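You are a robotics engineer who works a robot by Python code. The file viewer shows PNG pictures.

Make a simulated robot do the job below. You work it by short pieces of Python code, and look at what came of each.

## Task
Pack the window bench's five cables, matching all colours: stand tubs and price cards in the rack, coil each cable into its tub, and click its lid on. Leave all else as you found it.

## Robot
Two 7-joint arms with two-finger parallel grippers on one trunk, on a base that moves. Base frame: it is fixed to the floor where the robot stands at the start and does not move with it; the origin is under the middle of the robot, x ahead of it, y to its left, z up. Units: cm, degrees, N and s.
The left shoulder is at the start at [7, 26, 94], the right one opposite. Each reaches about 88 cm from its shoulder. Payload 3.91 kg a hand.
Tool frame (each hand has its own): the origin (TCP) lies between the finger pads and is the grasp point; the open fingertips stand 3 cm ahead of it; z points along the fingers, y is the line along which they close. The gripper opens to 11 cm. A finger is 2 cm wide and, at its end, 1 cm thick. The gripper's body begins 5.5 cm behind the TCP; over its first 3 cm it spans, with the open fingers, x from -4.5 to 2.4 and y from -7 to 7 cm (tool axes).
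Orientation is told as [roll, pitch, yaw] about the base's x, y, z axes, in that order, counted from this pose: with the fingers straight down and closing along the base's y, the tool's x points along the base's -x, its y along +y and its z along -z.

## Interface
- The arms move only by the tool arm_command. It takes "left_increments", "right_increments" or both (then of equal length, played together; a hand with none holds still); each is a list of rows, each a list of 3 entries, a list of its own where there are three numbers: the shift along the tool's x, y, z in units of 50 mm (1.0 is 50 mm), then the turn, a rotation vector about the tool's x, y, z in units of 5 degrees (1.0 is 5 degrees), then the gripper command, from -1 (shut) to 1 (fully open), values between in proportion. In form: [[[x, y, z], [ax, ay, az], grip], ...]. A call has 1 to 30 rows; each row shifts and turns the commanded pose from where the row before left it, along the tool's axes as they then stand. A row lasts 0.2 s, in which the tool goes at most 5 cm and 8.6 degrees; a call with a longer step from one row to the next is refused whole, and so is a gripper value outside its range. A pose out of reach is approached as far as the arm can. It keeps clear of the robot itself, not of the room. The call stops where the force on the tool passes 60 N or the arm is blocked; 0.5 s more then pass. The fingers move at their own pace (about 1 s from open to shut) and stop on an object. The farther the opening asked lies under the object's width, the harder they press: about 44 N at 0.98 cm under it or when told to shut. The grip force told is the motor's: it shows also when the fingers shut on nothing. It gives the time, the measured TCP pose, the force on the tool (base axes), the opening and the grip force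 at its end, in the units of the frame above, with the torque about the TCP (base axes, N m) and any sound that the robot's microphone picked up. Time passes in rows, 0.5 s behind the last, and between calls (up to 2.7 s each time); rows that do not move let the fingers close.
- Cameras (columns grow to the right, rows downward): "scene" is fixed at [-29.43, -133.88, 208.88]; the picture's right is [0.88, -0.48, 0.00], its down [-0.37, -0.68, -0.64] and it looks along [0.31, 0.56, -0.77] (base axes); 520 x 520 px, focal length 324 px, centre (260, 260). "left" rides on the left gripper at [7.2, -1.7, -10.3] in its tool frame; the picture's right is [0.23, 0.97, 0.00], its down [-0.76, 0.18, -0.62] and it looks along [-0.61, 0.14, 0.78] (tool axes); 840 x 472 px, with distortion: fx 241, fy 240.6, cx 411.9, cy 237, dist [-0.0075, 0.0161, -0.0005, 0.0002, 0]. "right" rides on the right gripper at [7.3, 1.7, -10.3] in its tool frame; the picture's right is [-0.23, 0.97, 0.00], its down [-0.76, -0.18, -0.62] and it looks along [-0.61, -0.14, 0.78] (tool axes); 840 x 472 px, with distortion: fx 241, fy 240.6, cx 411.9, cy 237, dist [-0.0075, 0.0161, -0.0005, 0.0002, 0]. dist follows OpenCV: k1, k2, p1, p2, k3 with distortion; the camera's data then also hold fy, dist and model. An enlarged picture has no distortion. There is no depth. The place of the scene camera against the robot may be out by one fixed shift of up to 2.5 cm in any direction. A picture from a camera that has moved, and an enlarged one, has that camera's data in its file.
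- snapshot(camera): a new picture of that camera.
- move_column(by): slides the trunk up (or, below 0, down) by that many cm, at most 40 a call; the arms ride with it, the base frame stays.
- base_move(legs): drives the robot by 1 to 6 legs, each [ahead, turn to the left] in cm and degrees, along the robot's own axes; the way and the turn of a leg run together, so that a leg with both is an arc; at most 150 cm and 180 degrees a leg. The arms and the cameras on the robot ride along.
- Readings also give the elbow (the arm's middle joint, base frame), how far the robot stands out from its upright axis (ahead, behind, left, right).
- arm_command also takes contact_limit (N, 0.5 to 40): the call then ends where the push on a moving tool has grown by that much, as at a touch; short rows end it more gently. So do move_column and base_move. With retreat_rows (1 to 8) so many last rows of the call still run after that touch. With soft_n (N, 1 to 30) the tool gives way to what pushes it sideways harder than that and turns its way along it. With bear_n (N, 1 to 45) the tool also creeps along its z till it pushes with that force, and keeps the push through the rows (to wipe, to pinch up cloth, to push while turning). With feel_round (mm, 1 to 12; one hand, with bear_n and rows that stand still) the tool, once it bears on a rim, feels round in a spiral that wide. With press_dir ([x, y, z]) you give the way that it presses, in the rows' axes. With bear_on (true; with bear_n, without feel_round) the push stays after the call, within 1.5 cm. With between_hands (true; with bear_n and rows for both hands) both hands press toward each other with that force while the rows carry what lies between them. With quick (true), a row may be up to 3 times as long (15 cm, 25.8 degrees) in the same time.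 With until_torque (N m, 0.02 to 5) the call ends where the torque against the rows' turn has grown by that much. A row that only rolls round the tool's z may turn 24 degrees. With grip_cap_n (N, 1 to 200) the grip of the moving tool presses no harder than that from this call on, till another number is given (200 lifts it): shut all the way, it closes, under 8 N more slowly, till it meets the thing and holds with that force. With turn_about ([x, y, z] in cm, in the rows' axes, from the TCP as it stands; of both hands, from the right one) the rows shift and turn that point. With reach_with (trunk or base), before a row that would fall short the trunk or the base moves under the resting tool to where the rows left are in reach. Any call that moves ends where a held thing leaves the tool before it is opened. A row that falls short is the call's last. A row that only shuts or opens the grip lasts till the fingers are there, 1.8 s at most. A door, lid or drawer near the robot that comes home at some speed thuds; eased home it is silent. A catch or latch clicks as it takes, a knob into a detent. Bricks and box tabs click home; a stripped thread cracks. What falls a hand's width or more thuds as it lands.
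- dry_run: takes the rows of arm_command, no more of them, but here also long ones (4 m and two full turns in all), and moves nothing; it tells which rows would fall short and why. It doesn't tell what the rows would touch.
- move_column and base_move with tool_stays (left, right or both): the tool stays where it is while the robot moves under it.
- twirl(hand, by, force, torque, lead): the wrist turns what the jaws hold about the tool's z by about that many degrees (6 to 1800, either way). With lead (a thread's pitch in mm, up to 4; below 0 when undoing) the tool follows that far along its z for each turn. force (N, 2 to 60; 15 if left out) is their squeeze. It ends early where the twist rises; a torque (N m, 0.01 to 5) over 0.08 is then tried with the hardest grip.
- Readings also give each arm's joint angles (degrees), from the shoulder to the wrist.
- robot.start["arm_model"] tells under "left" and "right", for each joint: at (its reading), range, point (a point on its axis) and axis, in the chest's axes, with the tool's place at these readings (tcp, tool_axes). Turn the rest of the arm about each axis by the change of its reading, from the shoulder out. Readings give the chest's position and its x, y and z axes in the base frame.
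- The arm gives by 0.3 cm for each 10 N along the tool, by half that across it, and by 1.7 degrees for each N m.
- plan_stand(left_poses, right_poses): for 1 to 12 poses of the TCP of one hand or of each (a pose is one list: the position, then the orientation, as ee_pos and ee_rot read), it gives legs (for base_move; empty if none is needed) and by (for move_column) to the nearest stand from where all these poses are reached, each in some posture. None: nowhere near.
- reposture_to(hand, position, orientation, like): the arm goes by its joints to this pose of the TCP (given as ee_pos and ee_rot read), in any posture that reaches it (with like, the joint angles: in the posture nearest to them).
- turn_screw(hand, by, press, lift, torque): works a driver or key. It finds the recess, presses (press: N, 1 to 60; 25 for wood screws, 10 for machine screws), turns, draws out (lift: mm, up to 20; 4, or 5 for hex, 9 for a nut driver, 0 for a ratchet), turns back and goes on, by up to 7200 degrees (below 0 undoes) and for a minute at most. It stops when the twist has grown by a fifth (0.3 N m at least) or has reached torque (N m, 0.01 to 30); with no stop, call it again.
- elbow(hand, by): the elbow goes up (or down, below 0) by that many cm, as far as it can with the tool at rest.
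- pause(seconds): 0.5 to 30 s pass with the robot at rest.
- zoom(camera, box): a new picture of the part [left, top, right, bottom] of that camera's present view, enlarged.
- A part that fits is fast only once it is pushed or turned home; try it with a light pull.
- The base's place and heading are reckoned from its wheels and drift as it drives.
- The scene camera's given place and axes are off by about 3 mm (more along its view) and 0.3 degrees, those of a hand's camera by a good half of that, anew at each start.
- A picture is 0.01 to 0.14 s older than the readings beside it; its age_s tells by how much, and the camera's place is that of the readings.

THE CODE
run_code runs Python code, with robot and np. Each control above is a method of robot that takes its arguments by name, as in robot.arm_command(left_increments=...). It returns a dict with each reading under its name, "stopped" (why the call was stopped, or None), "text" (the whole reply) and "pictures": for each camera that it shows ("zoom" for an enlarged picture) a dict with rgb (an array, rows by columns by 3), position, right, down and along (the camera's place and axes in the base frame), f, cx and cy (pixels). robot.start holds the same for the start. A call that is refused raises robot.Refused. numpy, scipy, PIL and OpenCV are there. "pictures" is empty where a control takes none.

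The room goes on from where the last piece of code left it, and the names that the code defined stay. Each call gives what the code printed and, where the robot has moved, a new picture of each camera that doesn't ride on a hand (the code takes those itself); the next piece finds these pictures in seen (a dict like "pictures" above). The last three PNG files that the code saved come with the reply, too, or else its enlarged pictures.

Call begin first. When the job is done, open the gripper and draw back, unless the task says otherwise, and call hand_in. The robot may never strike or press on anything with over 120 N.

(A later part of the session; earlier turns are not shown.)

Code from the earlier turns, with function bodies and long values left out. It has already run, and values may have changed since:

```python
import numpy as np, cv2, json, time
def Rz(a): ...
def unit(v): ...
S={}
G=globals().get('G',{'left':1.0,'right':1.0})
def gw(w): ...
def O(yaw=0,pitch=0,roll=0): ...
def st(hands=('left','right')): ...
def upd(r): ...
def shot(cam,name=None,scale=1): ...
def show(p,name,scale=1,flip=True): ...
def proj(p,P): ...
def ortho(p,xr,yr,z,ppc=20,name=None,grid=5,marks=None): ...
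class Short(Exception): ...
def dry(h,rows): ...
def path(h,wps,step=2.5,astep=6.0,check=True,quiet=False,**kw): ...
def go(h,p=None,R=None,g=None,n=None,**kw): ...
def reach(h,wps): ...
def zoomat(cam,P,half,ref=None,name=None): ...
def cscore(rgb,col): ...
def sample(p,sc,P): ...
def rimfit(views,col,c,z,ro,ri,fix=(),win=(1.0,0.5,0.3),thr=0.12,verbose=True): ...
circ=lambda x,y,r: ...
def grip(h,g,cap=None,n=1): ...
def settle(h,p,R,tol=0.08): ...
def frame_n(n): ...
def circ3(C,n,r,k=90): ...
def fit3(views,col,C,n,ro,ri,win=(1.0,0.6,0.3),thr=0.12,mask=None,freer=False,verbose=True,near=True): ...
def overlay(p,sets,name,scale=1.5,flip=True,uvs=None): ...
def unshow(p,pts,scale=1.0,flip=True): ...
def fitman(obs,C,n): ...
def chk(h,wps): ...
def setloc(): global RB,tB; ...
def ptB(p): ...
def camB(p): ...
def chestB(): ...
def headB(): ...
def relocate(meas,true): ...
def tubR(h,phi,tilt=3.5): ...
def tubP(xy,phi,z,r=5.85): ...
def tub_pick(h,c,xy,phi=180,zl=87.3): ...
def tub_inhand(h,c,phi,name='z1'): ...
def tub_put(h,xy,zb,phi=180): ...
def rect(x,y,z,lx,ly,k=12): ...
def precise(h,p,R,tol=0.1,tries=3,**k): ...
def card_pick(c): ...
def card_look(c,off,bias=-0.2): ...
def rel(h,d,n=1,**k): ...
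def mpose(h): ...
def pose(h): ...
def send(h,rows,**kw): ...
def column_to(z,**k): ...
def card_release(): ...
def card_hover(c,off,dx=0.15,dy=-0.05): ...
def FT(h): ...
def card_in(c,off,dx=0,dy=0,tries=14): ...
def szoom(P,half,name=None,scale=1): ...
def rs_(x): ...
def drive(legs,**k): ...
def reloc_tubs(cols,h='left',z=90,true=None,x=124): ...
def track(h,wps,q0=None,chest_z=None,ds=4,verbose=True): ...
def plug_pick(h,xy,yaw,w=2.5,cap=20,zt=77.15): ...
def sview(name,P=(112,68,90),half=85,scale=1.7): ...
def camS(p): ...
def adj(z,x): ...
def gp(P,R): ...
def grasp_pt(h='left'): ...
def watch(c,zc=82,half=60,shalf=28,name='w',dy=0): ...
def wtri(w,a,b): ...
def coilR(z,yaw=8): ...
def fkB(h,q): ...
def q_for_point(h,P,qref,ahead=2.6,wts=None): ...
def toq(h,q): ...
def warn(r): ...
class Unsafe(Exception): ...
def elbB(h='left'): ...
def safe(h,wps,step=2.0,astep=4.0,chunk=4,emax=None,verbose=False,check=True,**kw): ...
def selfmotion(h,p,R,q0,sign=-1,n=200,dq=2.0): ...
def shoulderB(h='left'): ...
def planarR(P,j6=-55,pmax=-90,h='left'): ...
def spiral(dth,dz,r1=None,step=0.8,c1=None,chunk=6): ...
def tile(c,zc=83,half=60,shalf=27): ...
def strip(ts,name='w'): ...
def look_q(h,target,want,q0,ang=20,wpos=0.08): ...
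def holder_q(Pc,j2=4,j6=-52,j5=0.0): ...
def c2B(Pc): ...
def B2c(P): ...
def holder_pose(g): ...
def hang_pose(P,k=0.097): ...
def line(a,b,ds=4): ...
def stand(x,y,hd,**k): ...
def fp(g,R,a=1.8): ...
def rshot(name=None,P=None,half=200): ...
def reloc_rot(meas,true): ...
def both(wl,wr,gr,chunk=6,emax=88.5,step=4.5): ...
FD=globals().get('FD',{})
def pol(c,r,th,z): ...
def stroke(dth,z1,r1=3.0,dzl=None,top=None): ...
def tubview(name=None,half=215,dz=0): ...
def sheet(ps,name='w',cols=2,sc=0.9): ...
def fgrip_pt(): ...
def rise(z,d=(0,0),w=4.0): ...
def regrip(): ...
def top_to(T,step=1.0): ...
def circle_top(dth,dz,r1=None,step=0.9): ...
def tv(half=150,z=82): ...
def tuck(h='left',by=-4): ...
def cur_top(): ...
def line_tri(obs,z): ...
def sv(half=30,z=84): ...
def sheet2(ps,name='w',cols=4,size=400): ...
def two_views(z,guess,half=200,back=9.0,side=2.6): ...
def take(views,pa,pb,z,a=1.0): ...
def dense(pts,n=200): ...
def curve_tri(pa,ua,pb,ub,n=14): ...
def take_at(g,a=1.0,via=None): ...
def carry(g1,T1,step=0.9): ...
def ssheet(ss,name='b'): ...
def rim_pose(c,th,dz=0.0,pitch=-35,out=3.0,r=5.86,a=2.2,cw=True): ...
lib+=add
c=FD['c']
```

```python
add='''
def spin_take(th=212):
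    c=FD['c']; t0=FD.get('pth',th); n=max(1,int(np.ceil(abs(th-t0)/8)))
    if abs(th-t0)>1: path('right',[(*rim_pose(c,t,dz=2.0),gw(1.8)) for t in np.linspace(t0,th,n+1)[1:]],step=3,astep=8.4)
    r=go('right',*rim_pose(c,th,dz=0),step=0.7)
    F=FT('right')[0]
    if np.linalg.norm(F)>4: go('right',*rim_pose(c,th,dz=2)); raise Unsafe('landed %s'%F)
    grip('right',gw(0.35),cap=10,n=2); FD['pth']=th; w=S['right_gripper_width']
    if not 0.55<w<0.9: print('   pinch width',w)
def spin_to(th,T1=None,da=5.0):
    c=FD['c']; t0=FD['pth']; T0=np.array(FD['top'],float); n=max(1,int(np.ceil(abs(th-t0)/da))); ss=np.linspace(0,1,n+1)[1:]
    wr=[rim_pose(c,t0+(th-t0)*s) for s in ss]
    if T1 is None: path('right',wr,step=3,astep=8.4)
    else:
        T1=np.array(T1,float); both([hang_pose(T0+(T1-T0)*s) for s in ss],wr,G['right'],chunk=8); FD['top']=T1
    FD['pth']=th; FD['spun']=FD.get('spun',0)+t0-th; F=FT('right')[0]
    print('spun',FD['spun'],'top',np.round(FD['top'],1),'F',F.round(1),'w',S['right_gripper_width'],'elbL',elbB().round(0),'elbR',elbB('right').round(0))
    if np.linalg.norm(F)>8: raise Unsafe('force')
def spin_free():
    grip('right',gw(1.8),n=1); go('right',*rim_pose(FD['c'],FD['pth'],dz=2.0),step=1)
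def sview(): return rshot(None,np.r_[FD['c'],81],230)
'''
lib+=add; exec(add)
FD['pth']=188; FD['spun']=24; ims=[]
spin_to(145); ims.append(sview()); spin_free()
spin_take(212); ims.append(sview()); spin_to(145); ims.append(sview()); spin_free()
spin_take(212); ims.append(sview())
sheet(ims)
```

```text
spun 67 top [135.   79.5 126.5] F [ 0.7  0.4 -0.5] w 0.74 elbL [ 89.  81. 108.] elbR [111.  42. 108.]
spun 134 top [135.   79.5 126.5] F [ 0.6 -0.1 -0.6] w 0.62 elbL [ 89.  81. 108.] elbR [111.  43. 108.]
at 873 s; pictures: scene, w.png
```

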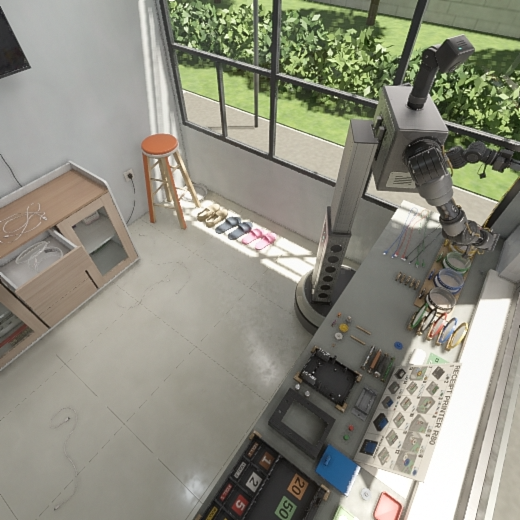

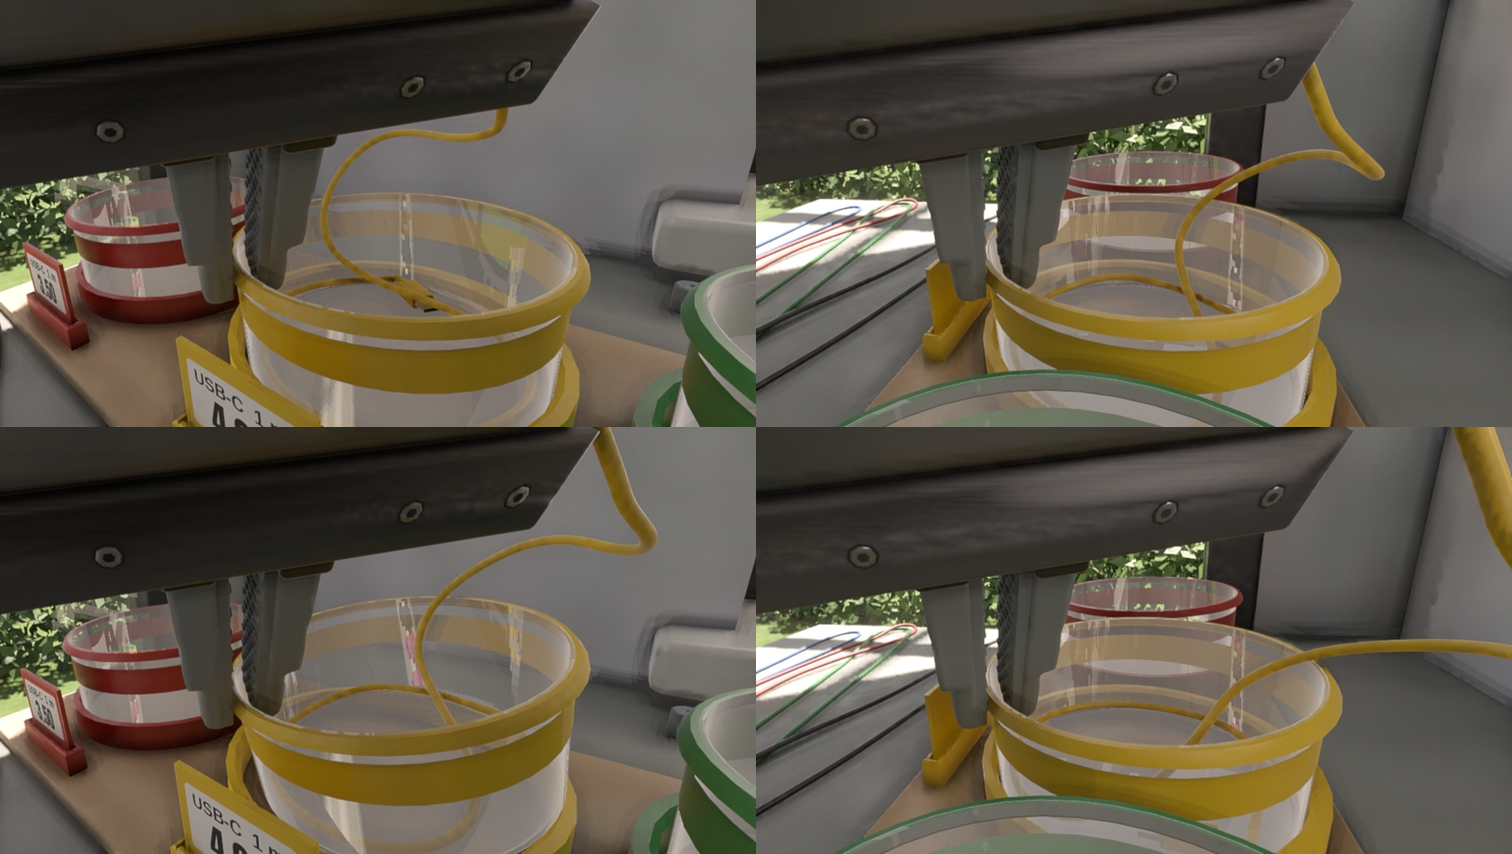

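```python
ims=[]
top_to([135,79.5,132]); ims.append(sview())
top_to([135,79.5,137]); ims.append(sview())
spin_to(145); ims.append(sview())
sheet(ims); ps=szoom([132,76.6,90],34,'b',1.6)
```

```text
spun 201 top [135.   79.5 137. ] F [-0.8 -0.6  0. ] w 0.69 elbL [ 94.  82. 110.] elbR [111.  43. 108.]
at 881 s; pictures: scene, w.png, b.png
```

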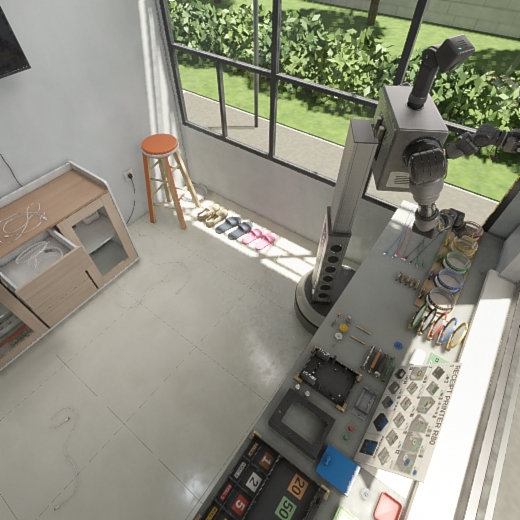

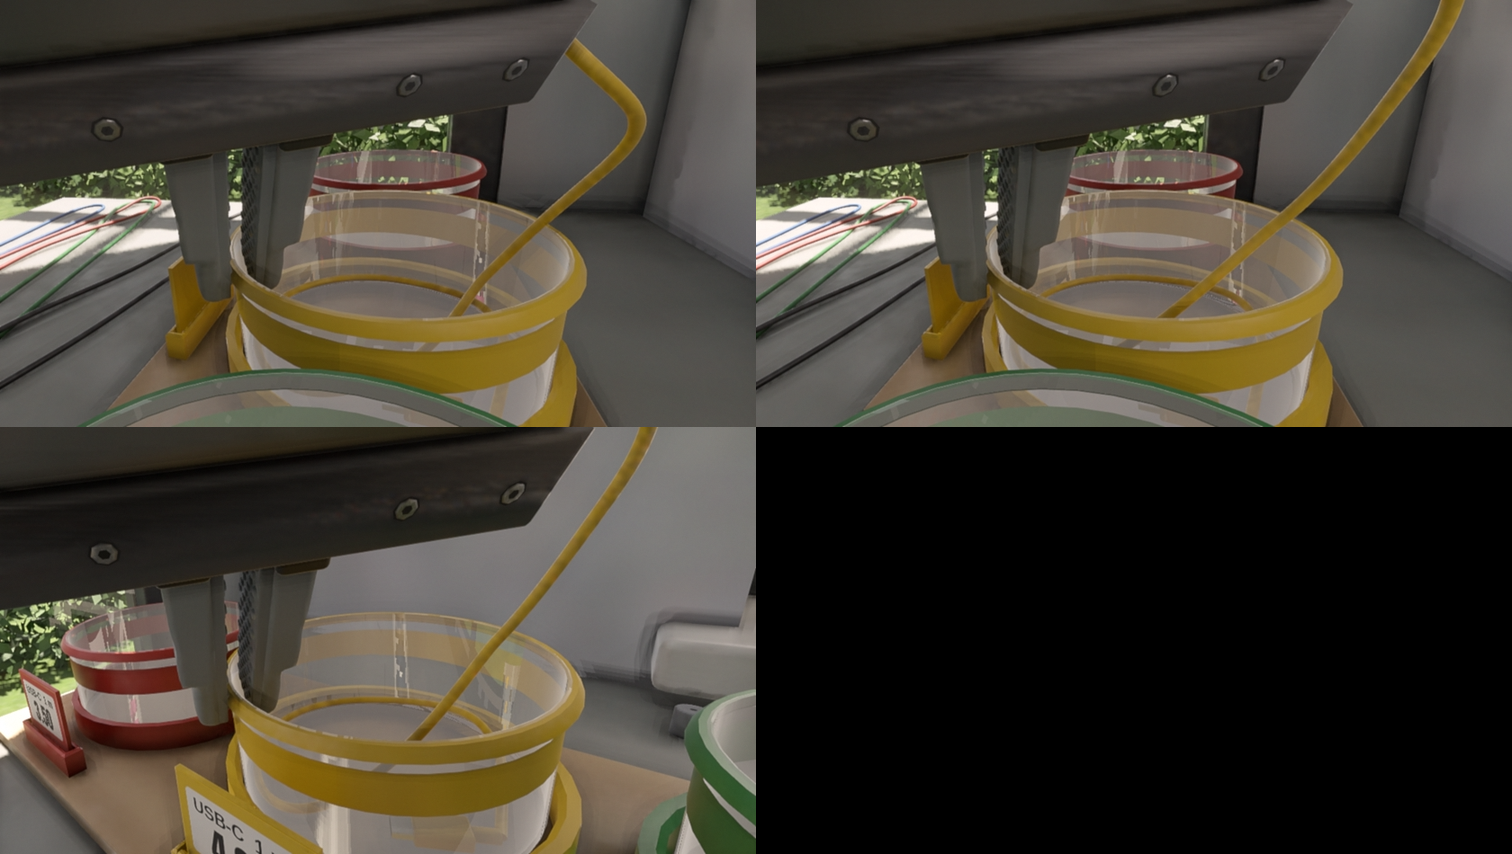

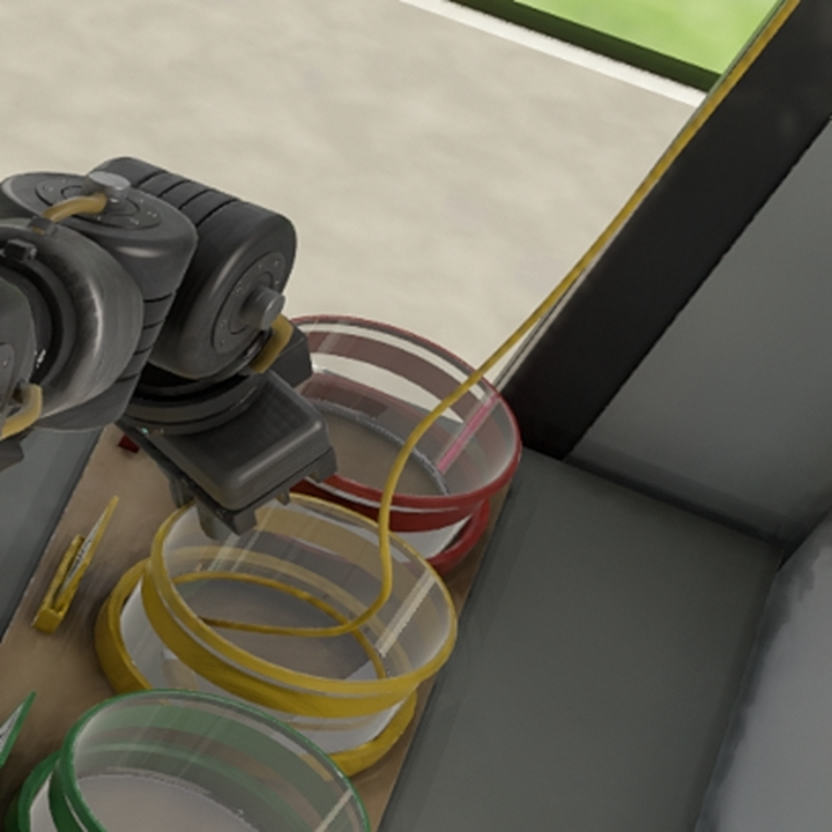

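```python
ims=[]; ss=[]
top_to([135,79.5,132]); ims.append(sview()); ss.append(szoom([132,76.6,86],28))
spin_free(); spin_take(212); ims.append(sview())
spin_to(145,[135,79.5,125]); ims.append(sview()); ss.append(szoom([132,76.6,86],28))
sheet(ims); ssheet(ss)
```

```text
spun 268 top [135.   79.5 125. ] F [ 0.9 -0.8 -0.1] w 0.65 elbL [ 88.  81. 107.] elbR [110.  43. 108.]
at 894 s; pictures: scene, w.png, b.png
```

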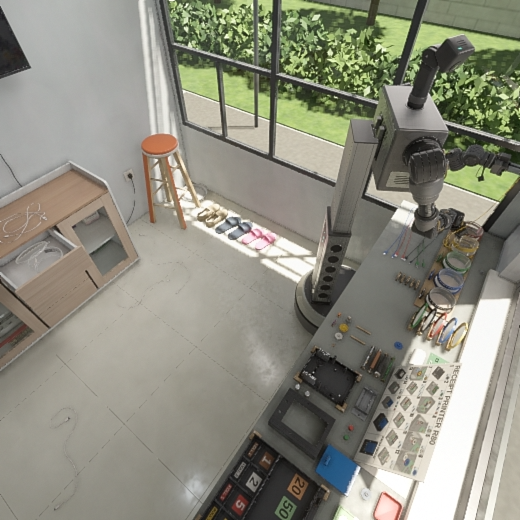

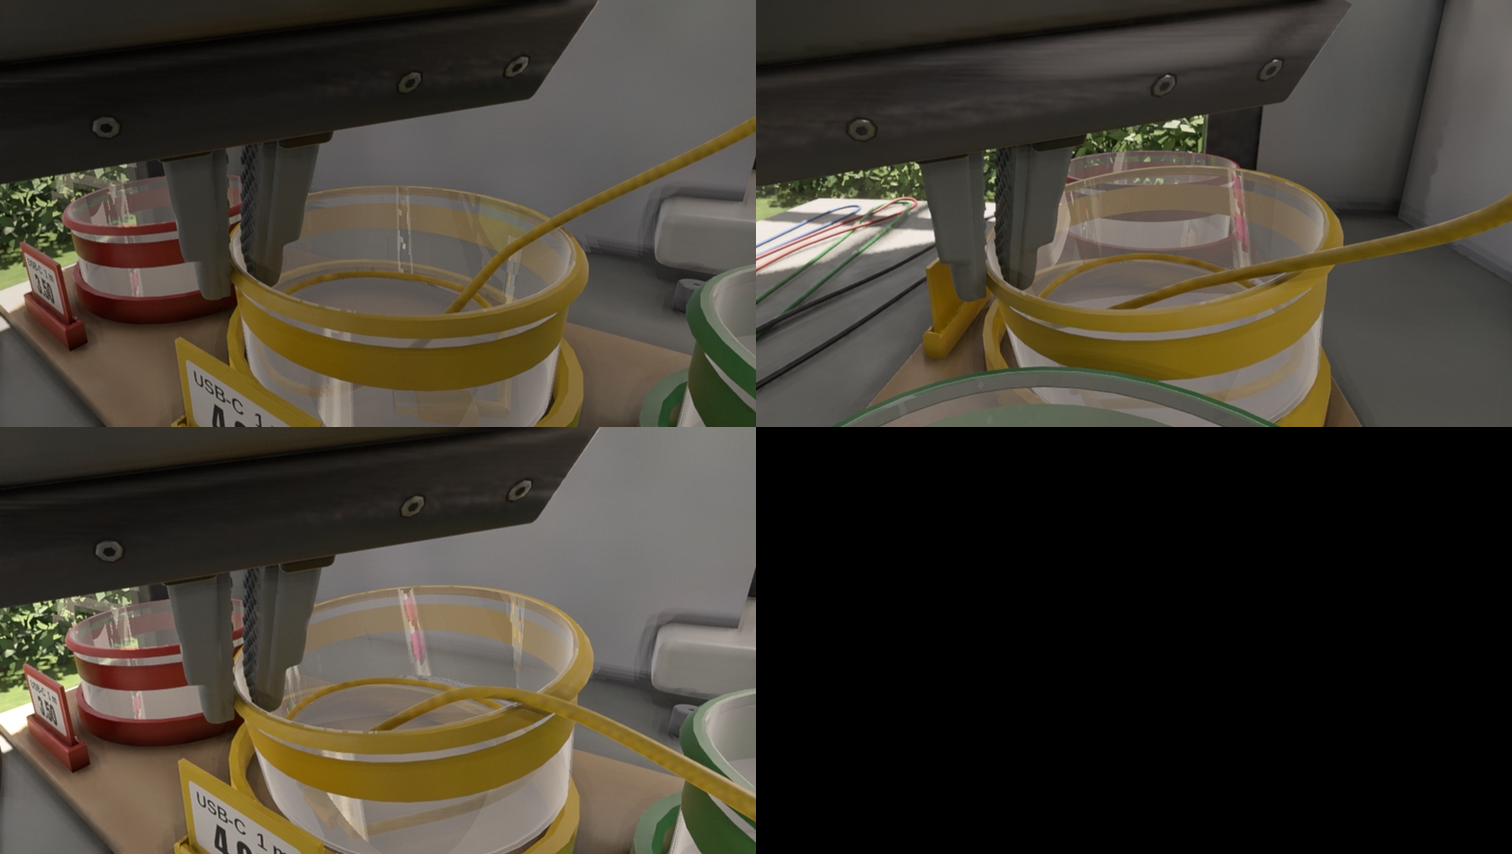

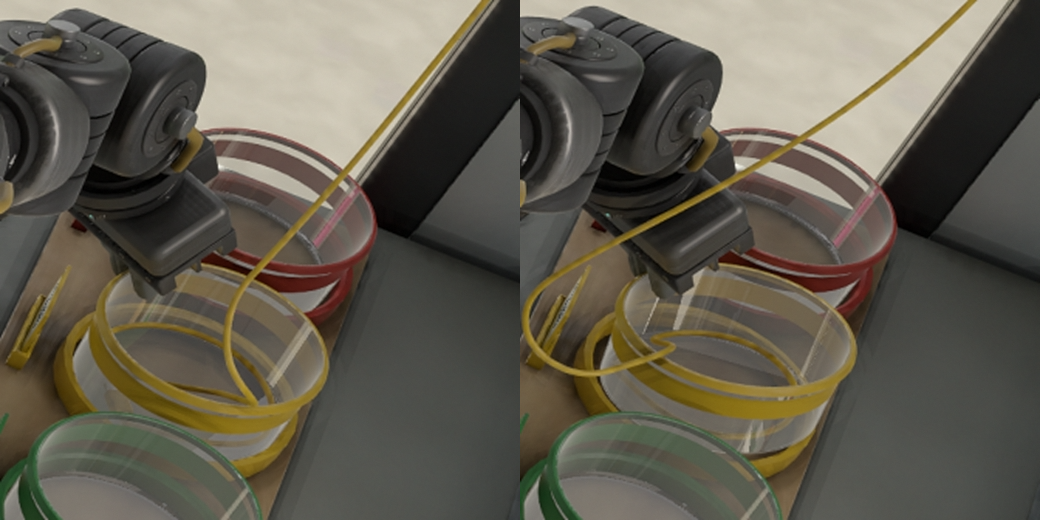

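```python
ims=[]; ss=[]
top_to([135,79.5,131]); ims.append(sview())
top_to([135,79.5,137]); ims.append(sview()); ss.append(szoom([132,76.6,86],28))
grip('right',gw(1.8),n=2); ims.append(sview()); ss.append(szoom([132,76.6,86],28))
sheet(ims); ssheet(ss); st()
```

```text
left B [131.92  79.42 136.73] rpy [-179.7  -84.1 -178.9] F [ 0.6  0.5 -0.4] T [0.02 0.04 0.  ] w 1.4 gf 16.5 q [ 29  -1 -26 122  -7 -52  17] elb [ 94.  83. 111.]
right B [126.46  78.92  81.76] rpy [ -3.8 -34.9  57.2] F [ 0.9 -1.   0.1] T [-0.03  0.03  0.01] w 1.85 gf 0.1 q [ 20  -8 -48  55   9 -43  17] elb [110.  44. 108.]
t 899.2 chest [ 82.22  47.97 142.43] stopped None {}
at 899 s; pictures: scene, w.png, b.png
```

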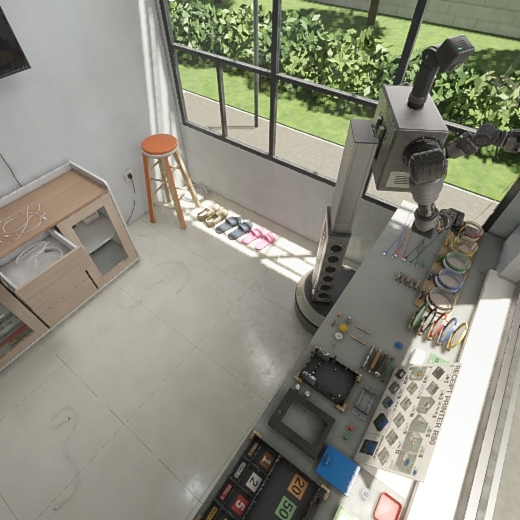

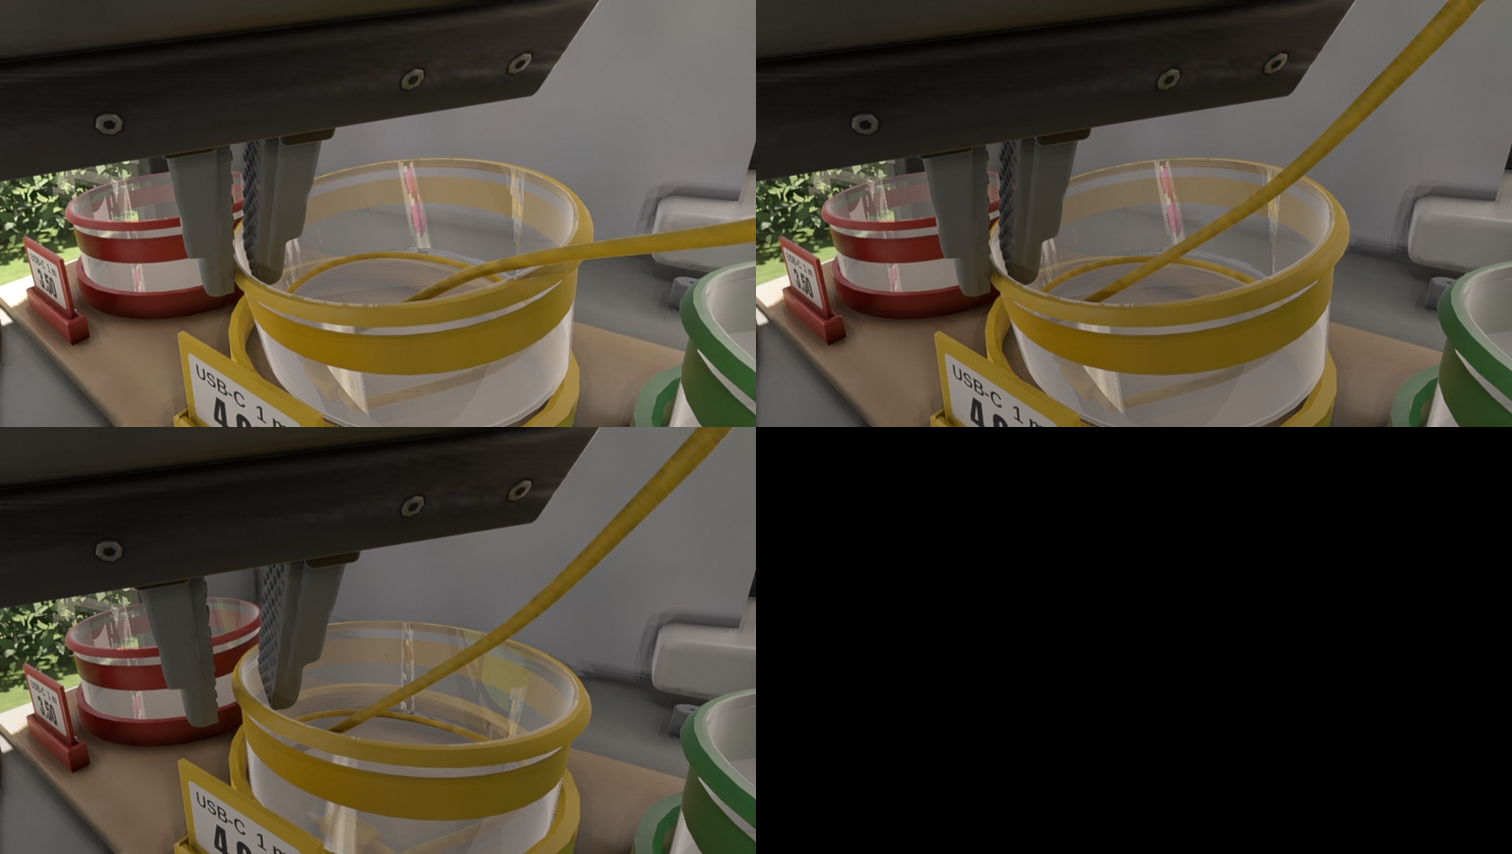

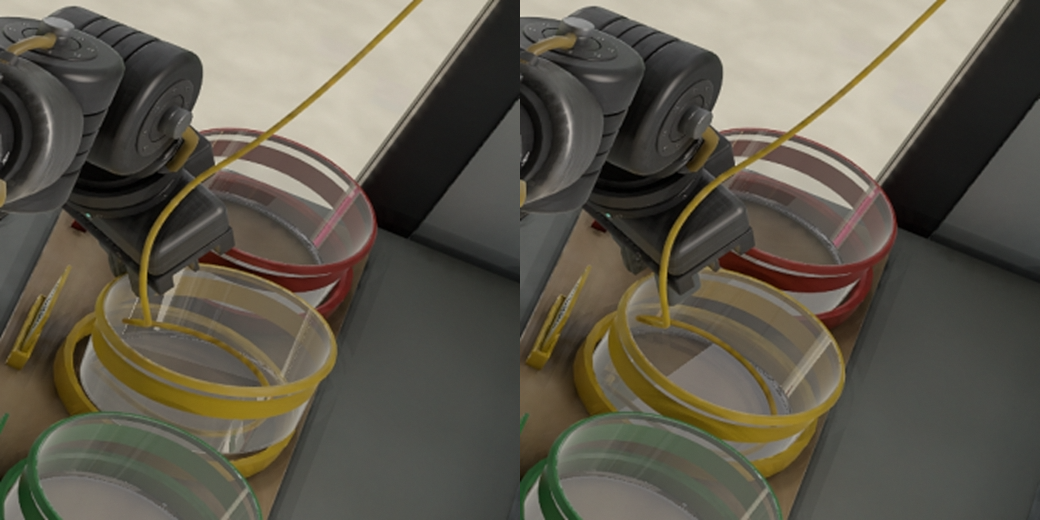

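```python
go('right',*rim_pose(c,145,dz=2.0),step=1)
p,R=pose('right')
safe('right',[(p+[-3,0.5,2],R),([117,73,89],O(50,-38)),([116,64,94],O(45,-45),gw(8)),([119,61,97],O(45,-45),gw(8))],step=2,astep=4,chunk=5)
top_to([132.5,77,137])
pr=rshot('a',[132,76.6,92],260)
ps=szoom([132,76.6,98],50,'b',1.6)
```

```text
at 908 s; pictures: scene, a.png, b.png
```

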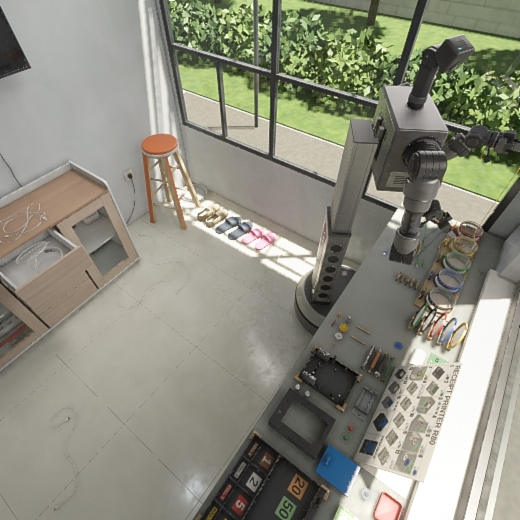

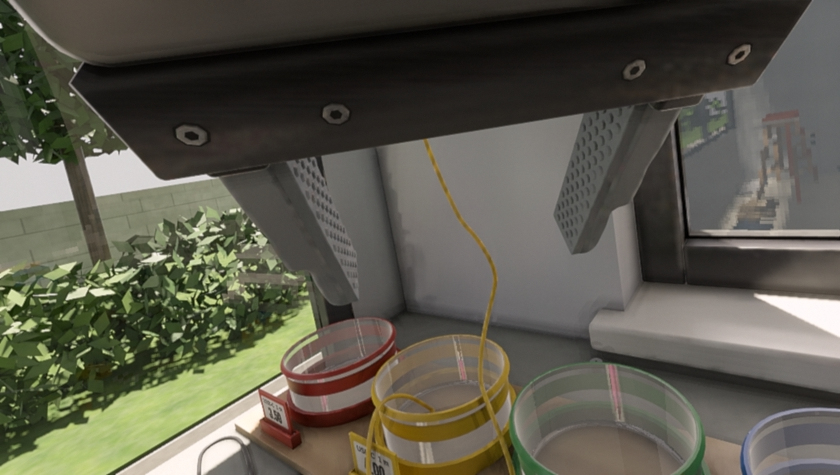

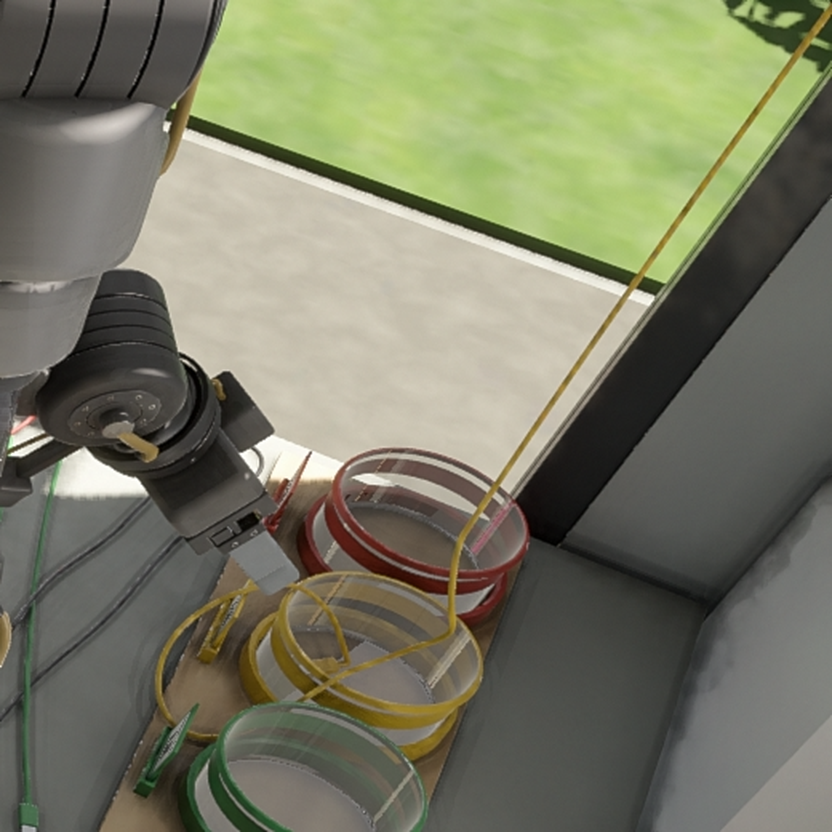

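```python
ss=[];ims=[]
safe('right',[([116,57,98],O(45,-40),gw(8))])
for T in ([128,73,144],[127,73,151],[127,74,158]):
    top_to(T); ss.append(szoom([128,74,82],28))
ssheet(ss); st('left')
```

```text
left B [121.95  74.8  156.58] rpy [180.  -57.7 171.4] F [ 0.6 -0.4 -0.1] T [ 0.02  0.04 -0.02] w 1.4 gf 17.0 q [ 45   0 -26 137 -10 -52  33] elb [100.  88. 118.]
t 918.6 chest [ 82.2   48.11 142.56] stopped None {}
at 919 s; pictures: scene, b.png
```

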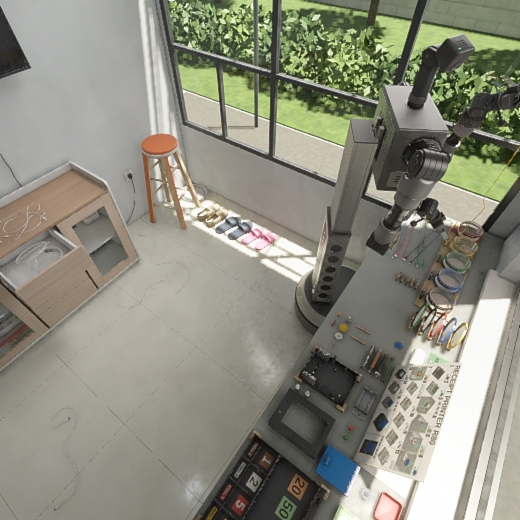

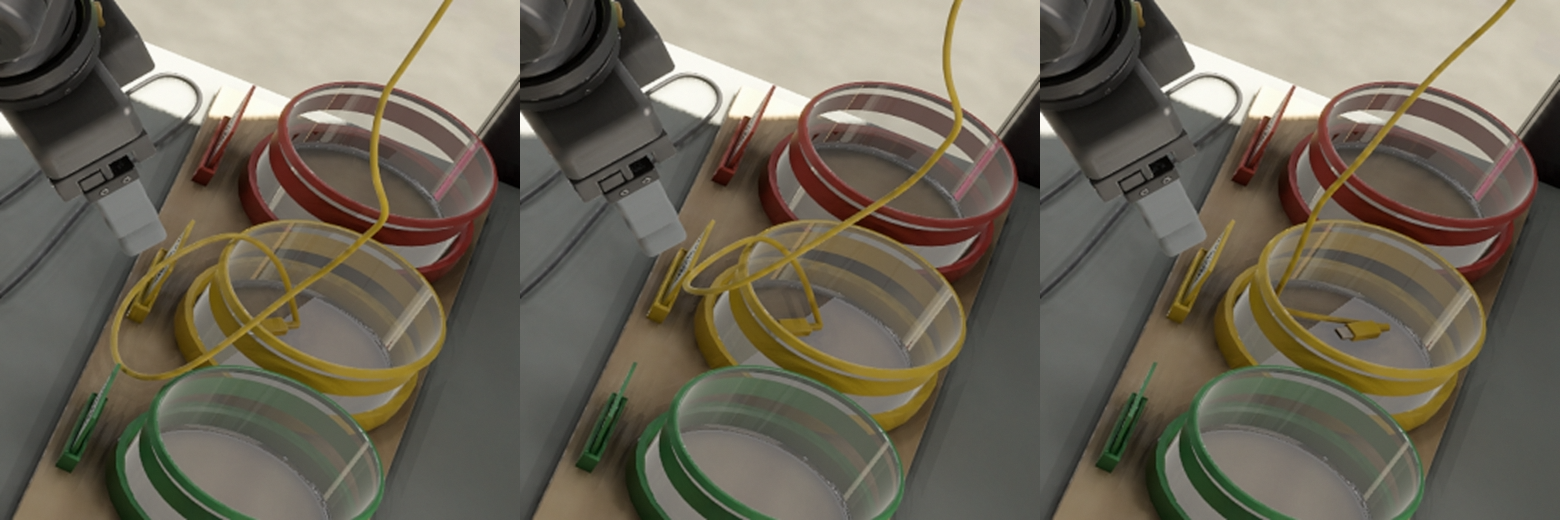

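```python
ss=[]
tuck('left',-3)
for T in ([131.5,76,162],[132,76.6,168],[132,76.6,171]):
    top_to(T); ss.append(szoom([131,76,82],28)); print(elbB().round(1),np.round(S['left_joint angles']))
ssheet(ss)
safe('right',[([119,61,97],O(45,-45),gw(8))])
upd(robot.pause(seconds=3))
pr=rshot('a',[132,76.6,92],260)
ps=szoom([132,76.6,98],50,'c',1.6)
```

```text
tuck left [100.7  86.9 117.7] -> [101.   85.  116.6] [ 43  -4 -22 138 -16 -52  34]
[104.6  84.5 121. ] [ 51.  -7. -19. 127. -17. -52.  32.]
[107.3  85.  125.7] [ 59.  -9. -17. 123. -16. -52.  32.]
[108.4  84.9 127.9] [ 62. -11. -16. 121. -14. -53.  30.]
at 931 s; pictures: scene, b.png, a.png, c.png
```

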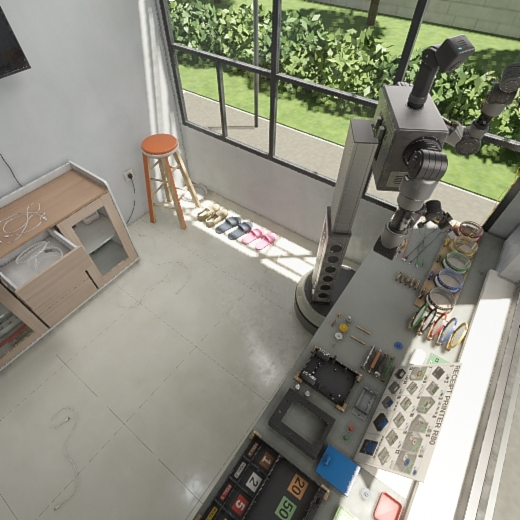

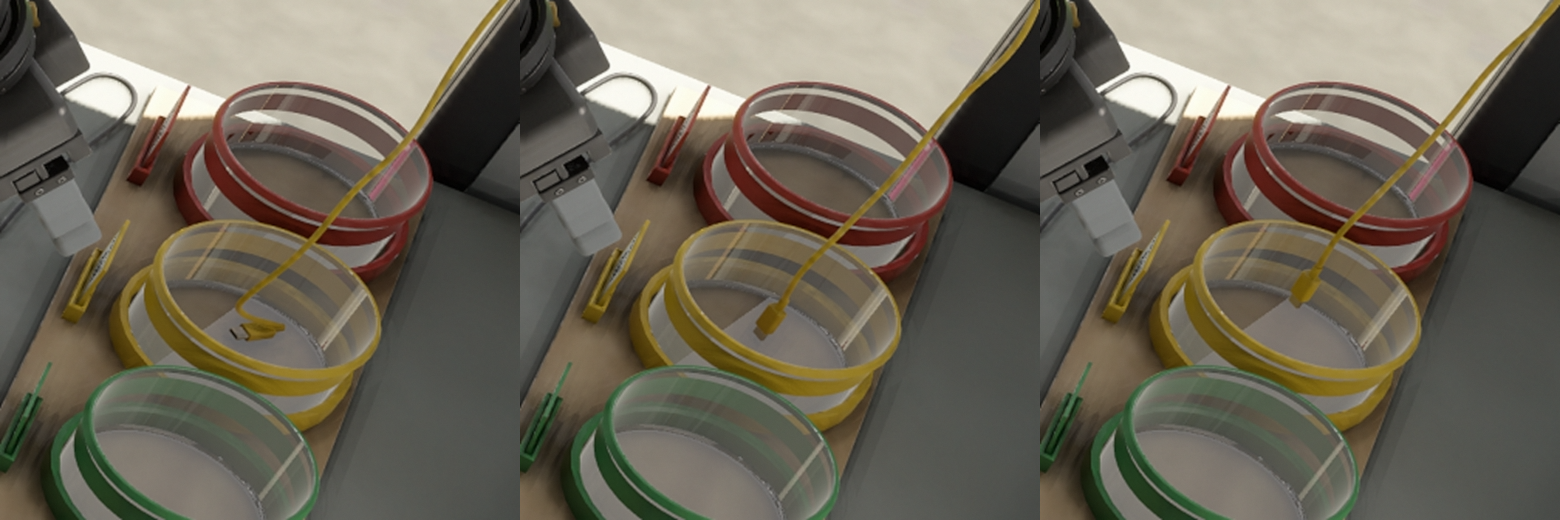

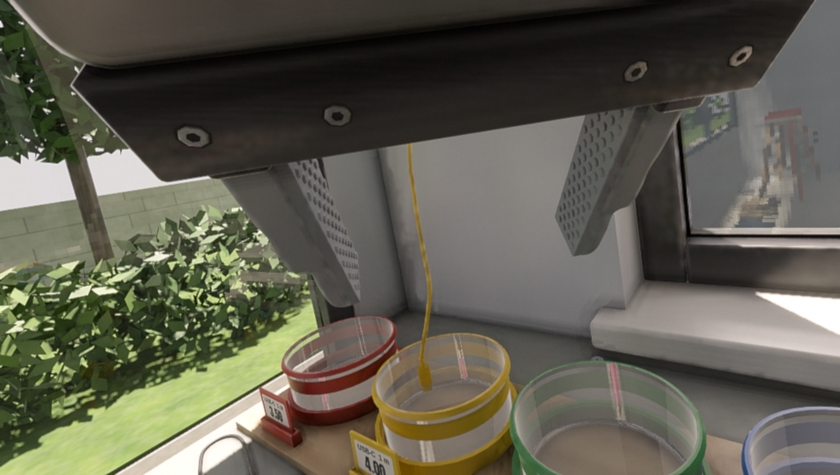

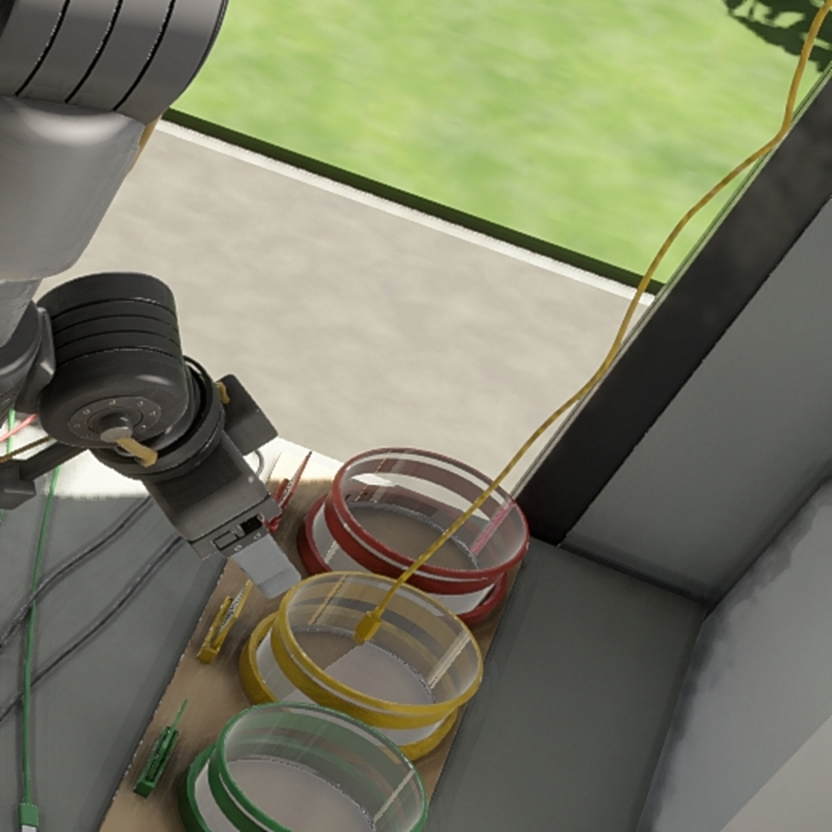

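```python
add='''
def strand(pr,a,ps,b,n=12,sb=1.6):
    cv=curve_tri(pr,unshow(pr,a),ps,unshow(ps,b,sb,False),n); s=np.r_[0,np.cumsum(np.linalg.norm(np.diff(cv[:,:3],axis=0),axis=1))]
    d=cv[:,:2]-FD['c']; print(np.c_[cv,s,np.hypot(*d.T),np.degrees(np.arctan2(d[:,1],d[:,0]))%360].round(1)); return cv
'''
lib+=add; exec(add)
cv=strand(pr,[(425,365),(424,340),(429,300),(426,270),(418,225),(412,185),(409,145)],ps,[(378,610),(400,580),(440,542),(490,492),(540,430),(590,387),(613,352),(640,290),(690,212),(740,170),(780,135),(795,85),(828,5)])
```

```text
[[131.1  77.3  80.6   0.3   0.    1.2 145.2]
 [131.   76.8  82.6   0.1   2.1   1.1 167.1]
 [131.   76.1  84.6   0.1   4.2   1.2 204.2]
 [130.9  75.3  86.5   0.1   6.2   1.7 228.7]
 [131.2  75.2  88.2   0.1   7.9   1.7 237.6]
 [131.7  75.6  89.7   0.1   9.6   1.1 247.4]
 [131.9  75.9  91.3   0.   11.2   0.8 259.7]
 [132.1  76.   92.9   0.   12.9   0.6 274.3]
 [132.1  75.9  94.7   0.1  14.6   0.7 271.8]
 [132.2  75.9  96.3   0.   16.3   0.7 278.1]
 [132.2  75.7  98.    0.   17.9   0.9 278.8]
 [132.6  75.9  99.6   0.   19.6   0.9 306.8]]
at 931 s; pictures: none, as the robot has not moved
```

```python
ok,p=take_at([132.8,76.2,104.0]); ims=[p]; ss=[]
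if ok:
    carry(pol(c,3.8,165,103.2),pol(c,2,165,170.2)); upd(robot.pause(seconds=1)); ss.append(szoom([132,76.6,84],28))
    stroke(110,96.6,3.8); ss.append(szoom([132,76.6,84],28))
    stroke(110,90.1,3.6); ims.append(tubview(half=260,dz=1)); ss.append(szoom([132,76.6,84],28))
sheet(ims); ssheet(ss)
```

```text
w 0.22
stroke to th 275 top [132.3  74.6 163.6] qL [ 53  -9 -19 125 -16 -52  32] elb [106.  84. 123.] F [ 0.  -0.2 -0.2]
stroke to th 25 top [133.9  77.4 157.1] qL [ 46  -7 -20 125 -14 -52  26] elb [103.  84. 119.] F [-1.6  0.1  0.4]
at 952 s; pictures: scene, w.png, b.png
```

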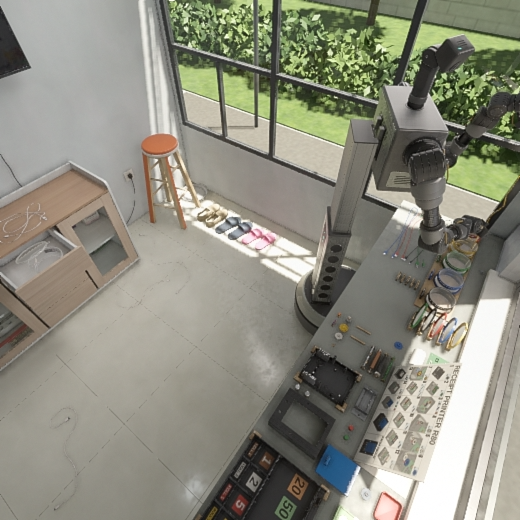

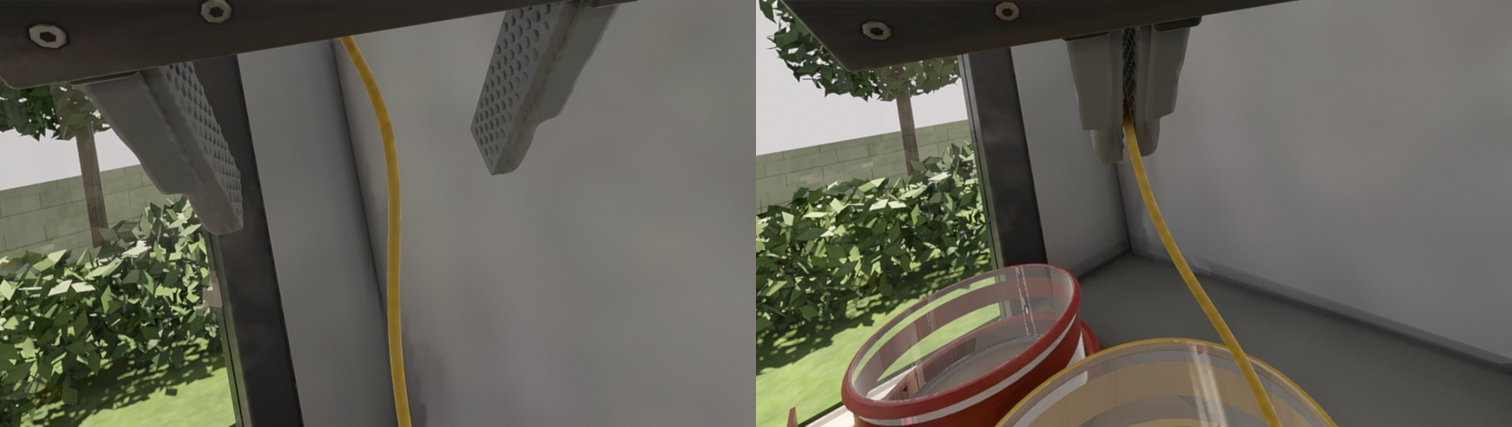

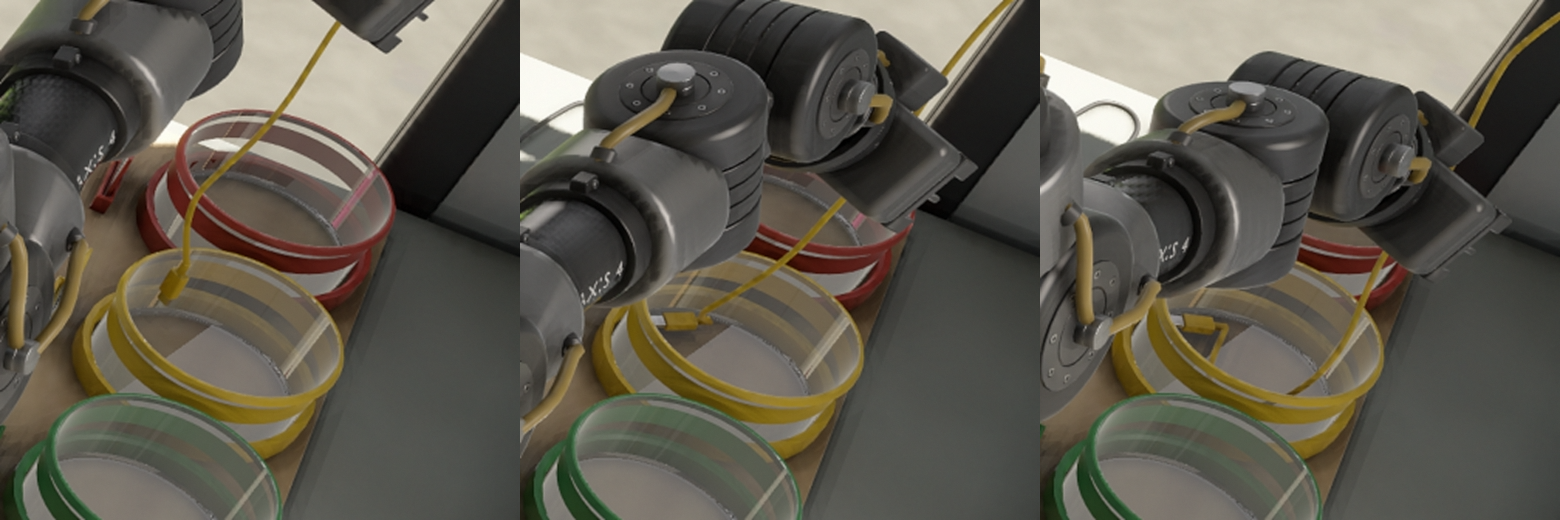

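```python
ims=[]; ss=[]
stroke(105,83.6,3.6); ims.append(tubview(half=260,dz=1)); ss.append(szoom([132,76.6,84],28))
add='''
def let_go():
    RF=FD['R']; dF=unit(np.r_[RF[:2,2],0]); grip('right',gw(8),n=2); p,R=pose('right')
    safe('right',[(p-5*dF+[0,0,1.5],RF,gw(8)),(p-9*dF+[0,0,4],RF,gw(8))],step=1.5,chunk=8)
def view(z=92,hp=260,sh=40,dz=0):
    c=FD['c']; Rh=Rz(headB()-30); P=np.r_[c,0]+Rh@np.array([-12.,-14.,0])+[0,0,96+dz]
    safe('right',[(P,O(headB()+16,-42),gw(8))],step=2.5,astep=5,chunk=5)
    pr=rshot('a',np.r_[c,z],hp); ps=szoom(np.r_[c,z+2],sh,'c',1.6); return pr,ps
'''
lib+=add; exec(add)
let_go(); ims.append(tubview(half=260,dz=1)); sheet(ims)
pr,ps=view()
```

```text
stroke to th 131 top [130.8  78.1 150.6] qL [ 36  -5 -20 132 -13 -52  22] elb [ 98.  83. 113.] F [-0.4 -0.  -0.3]
at 962 s; pictures: scene, w.png, a.png, c.png
```

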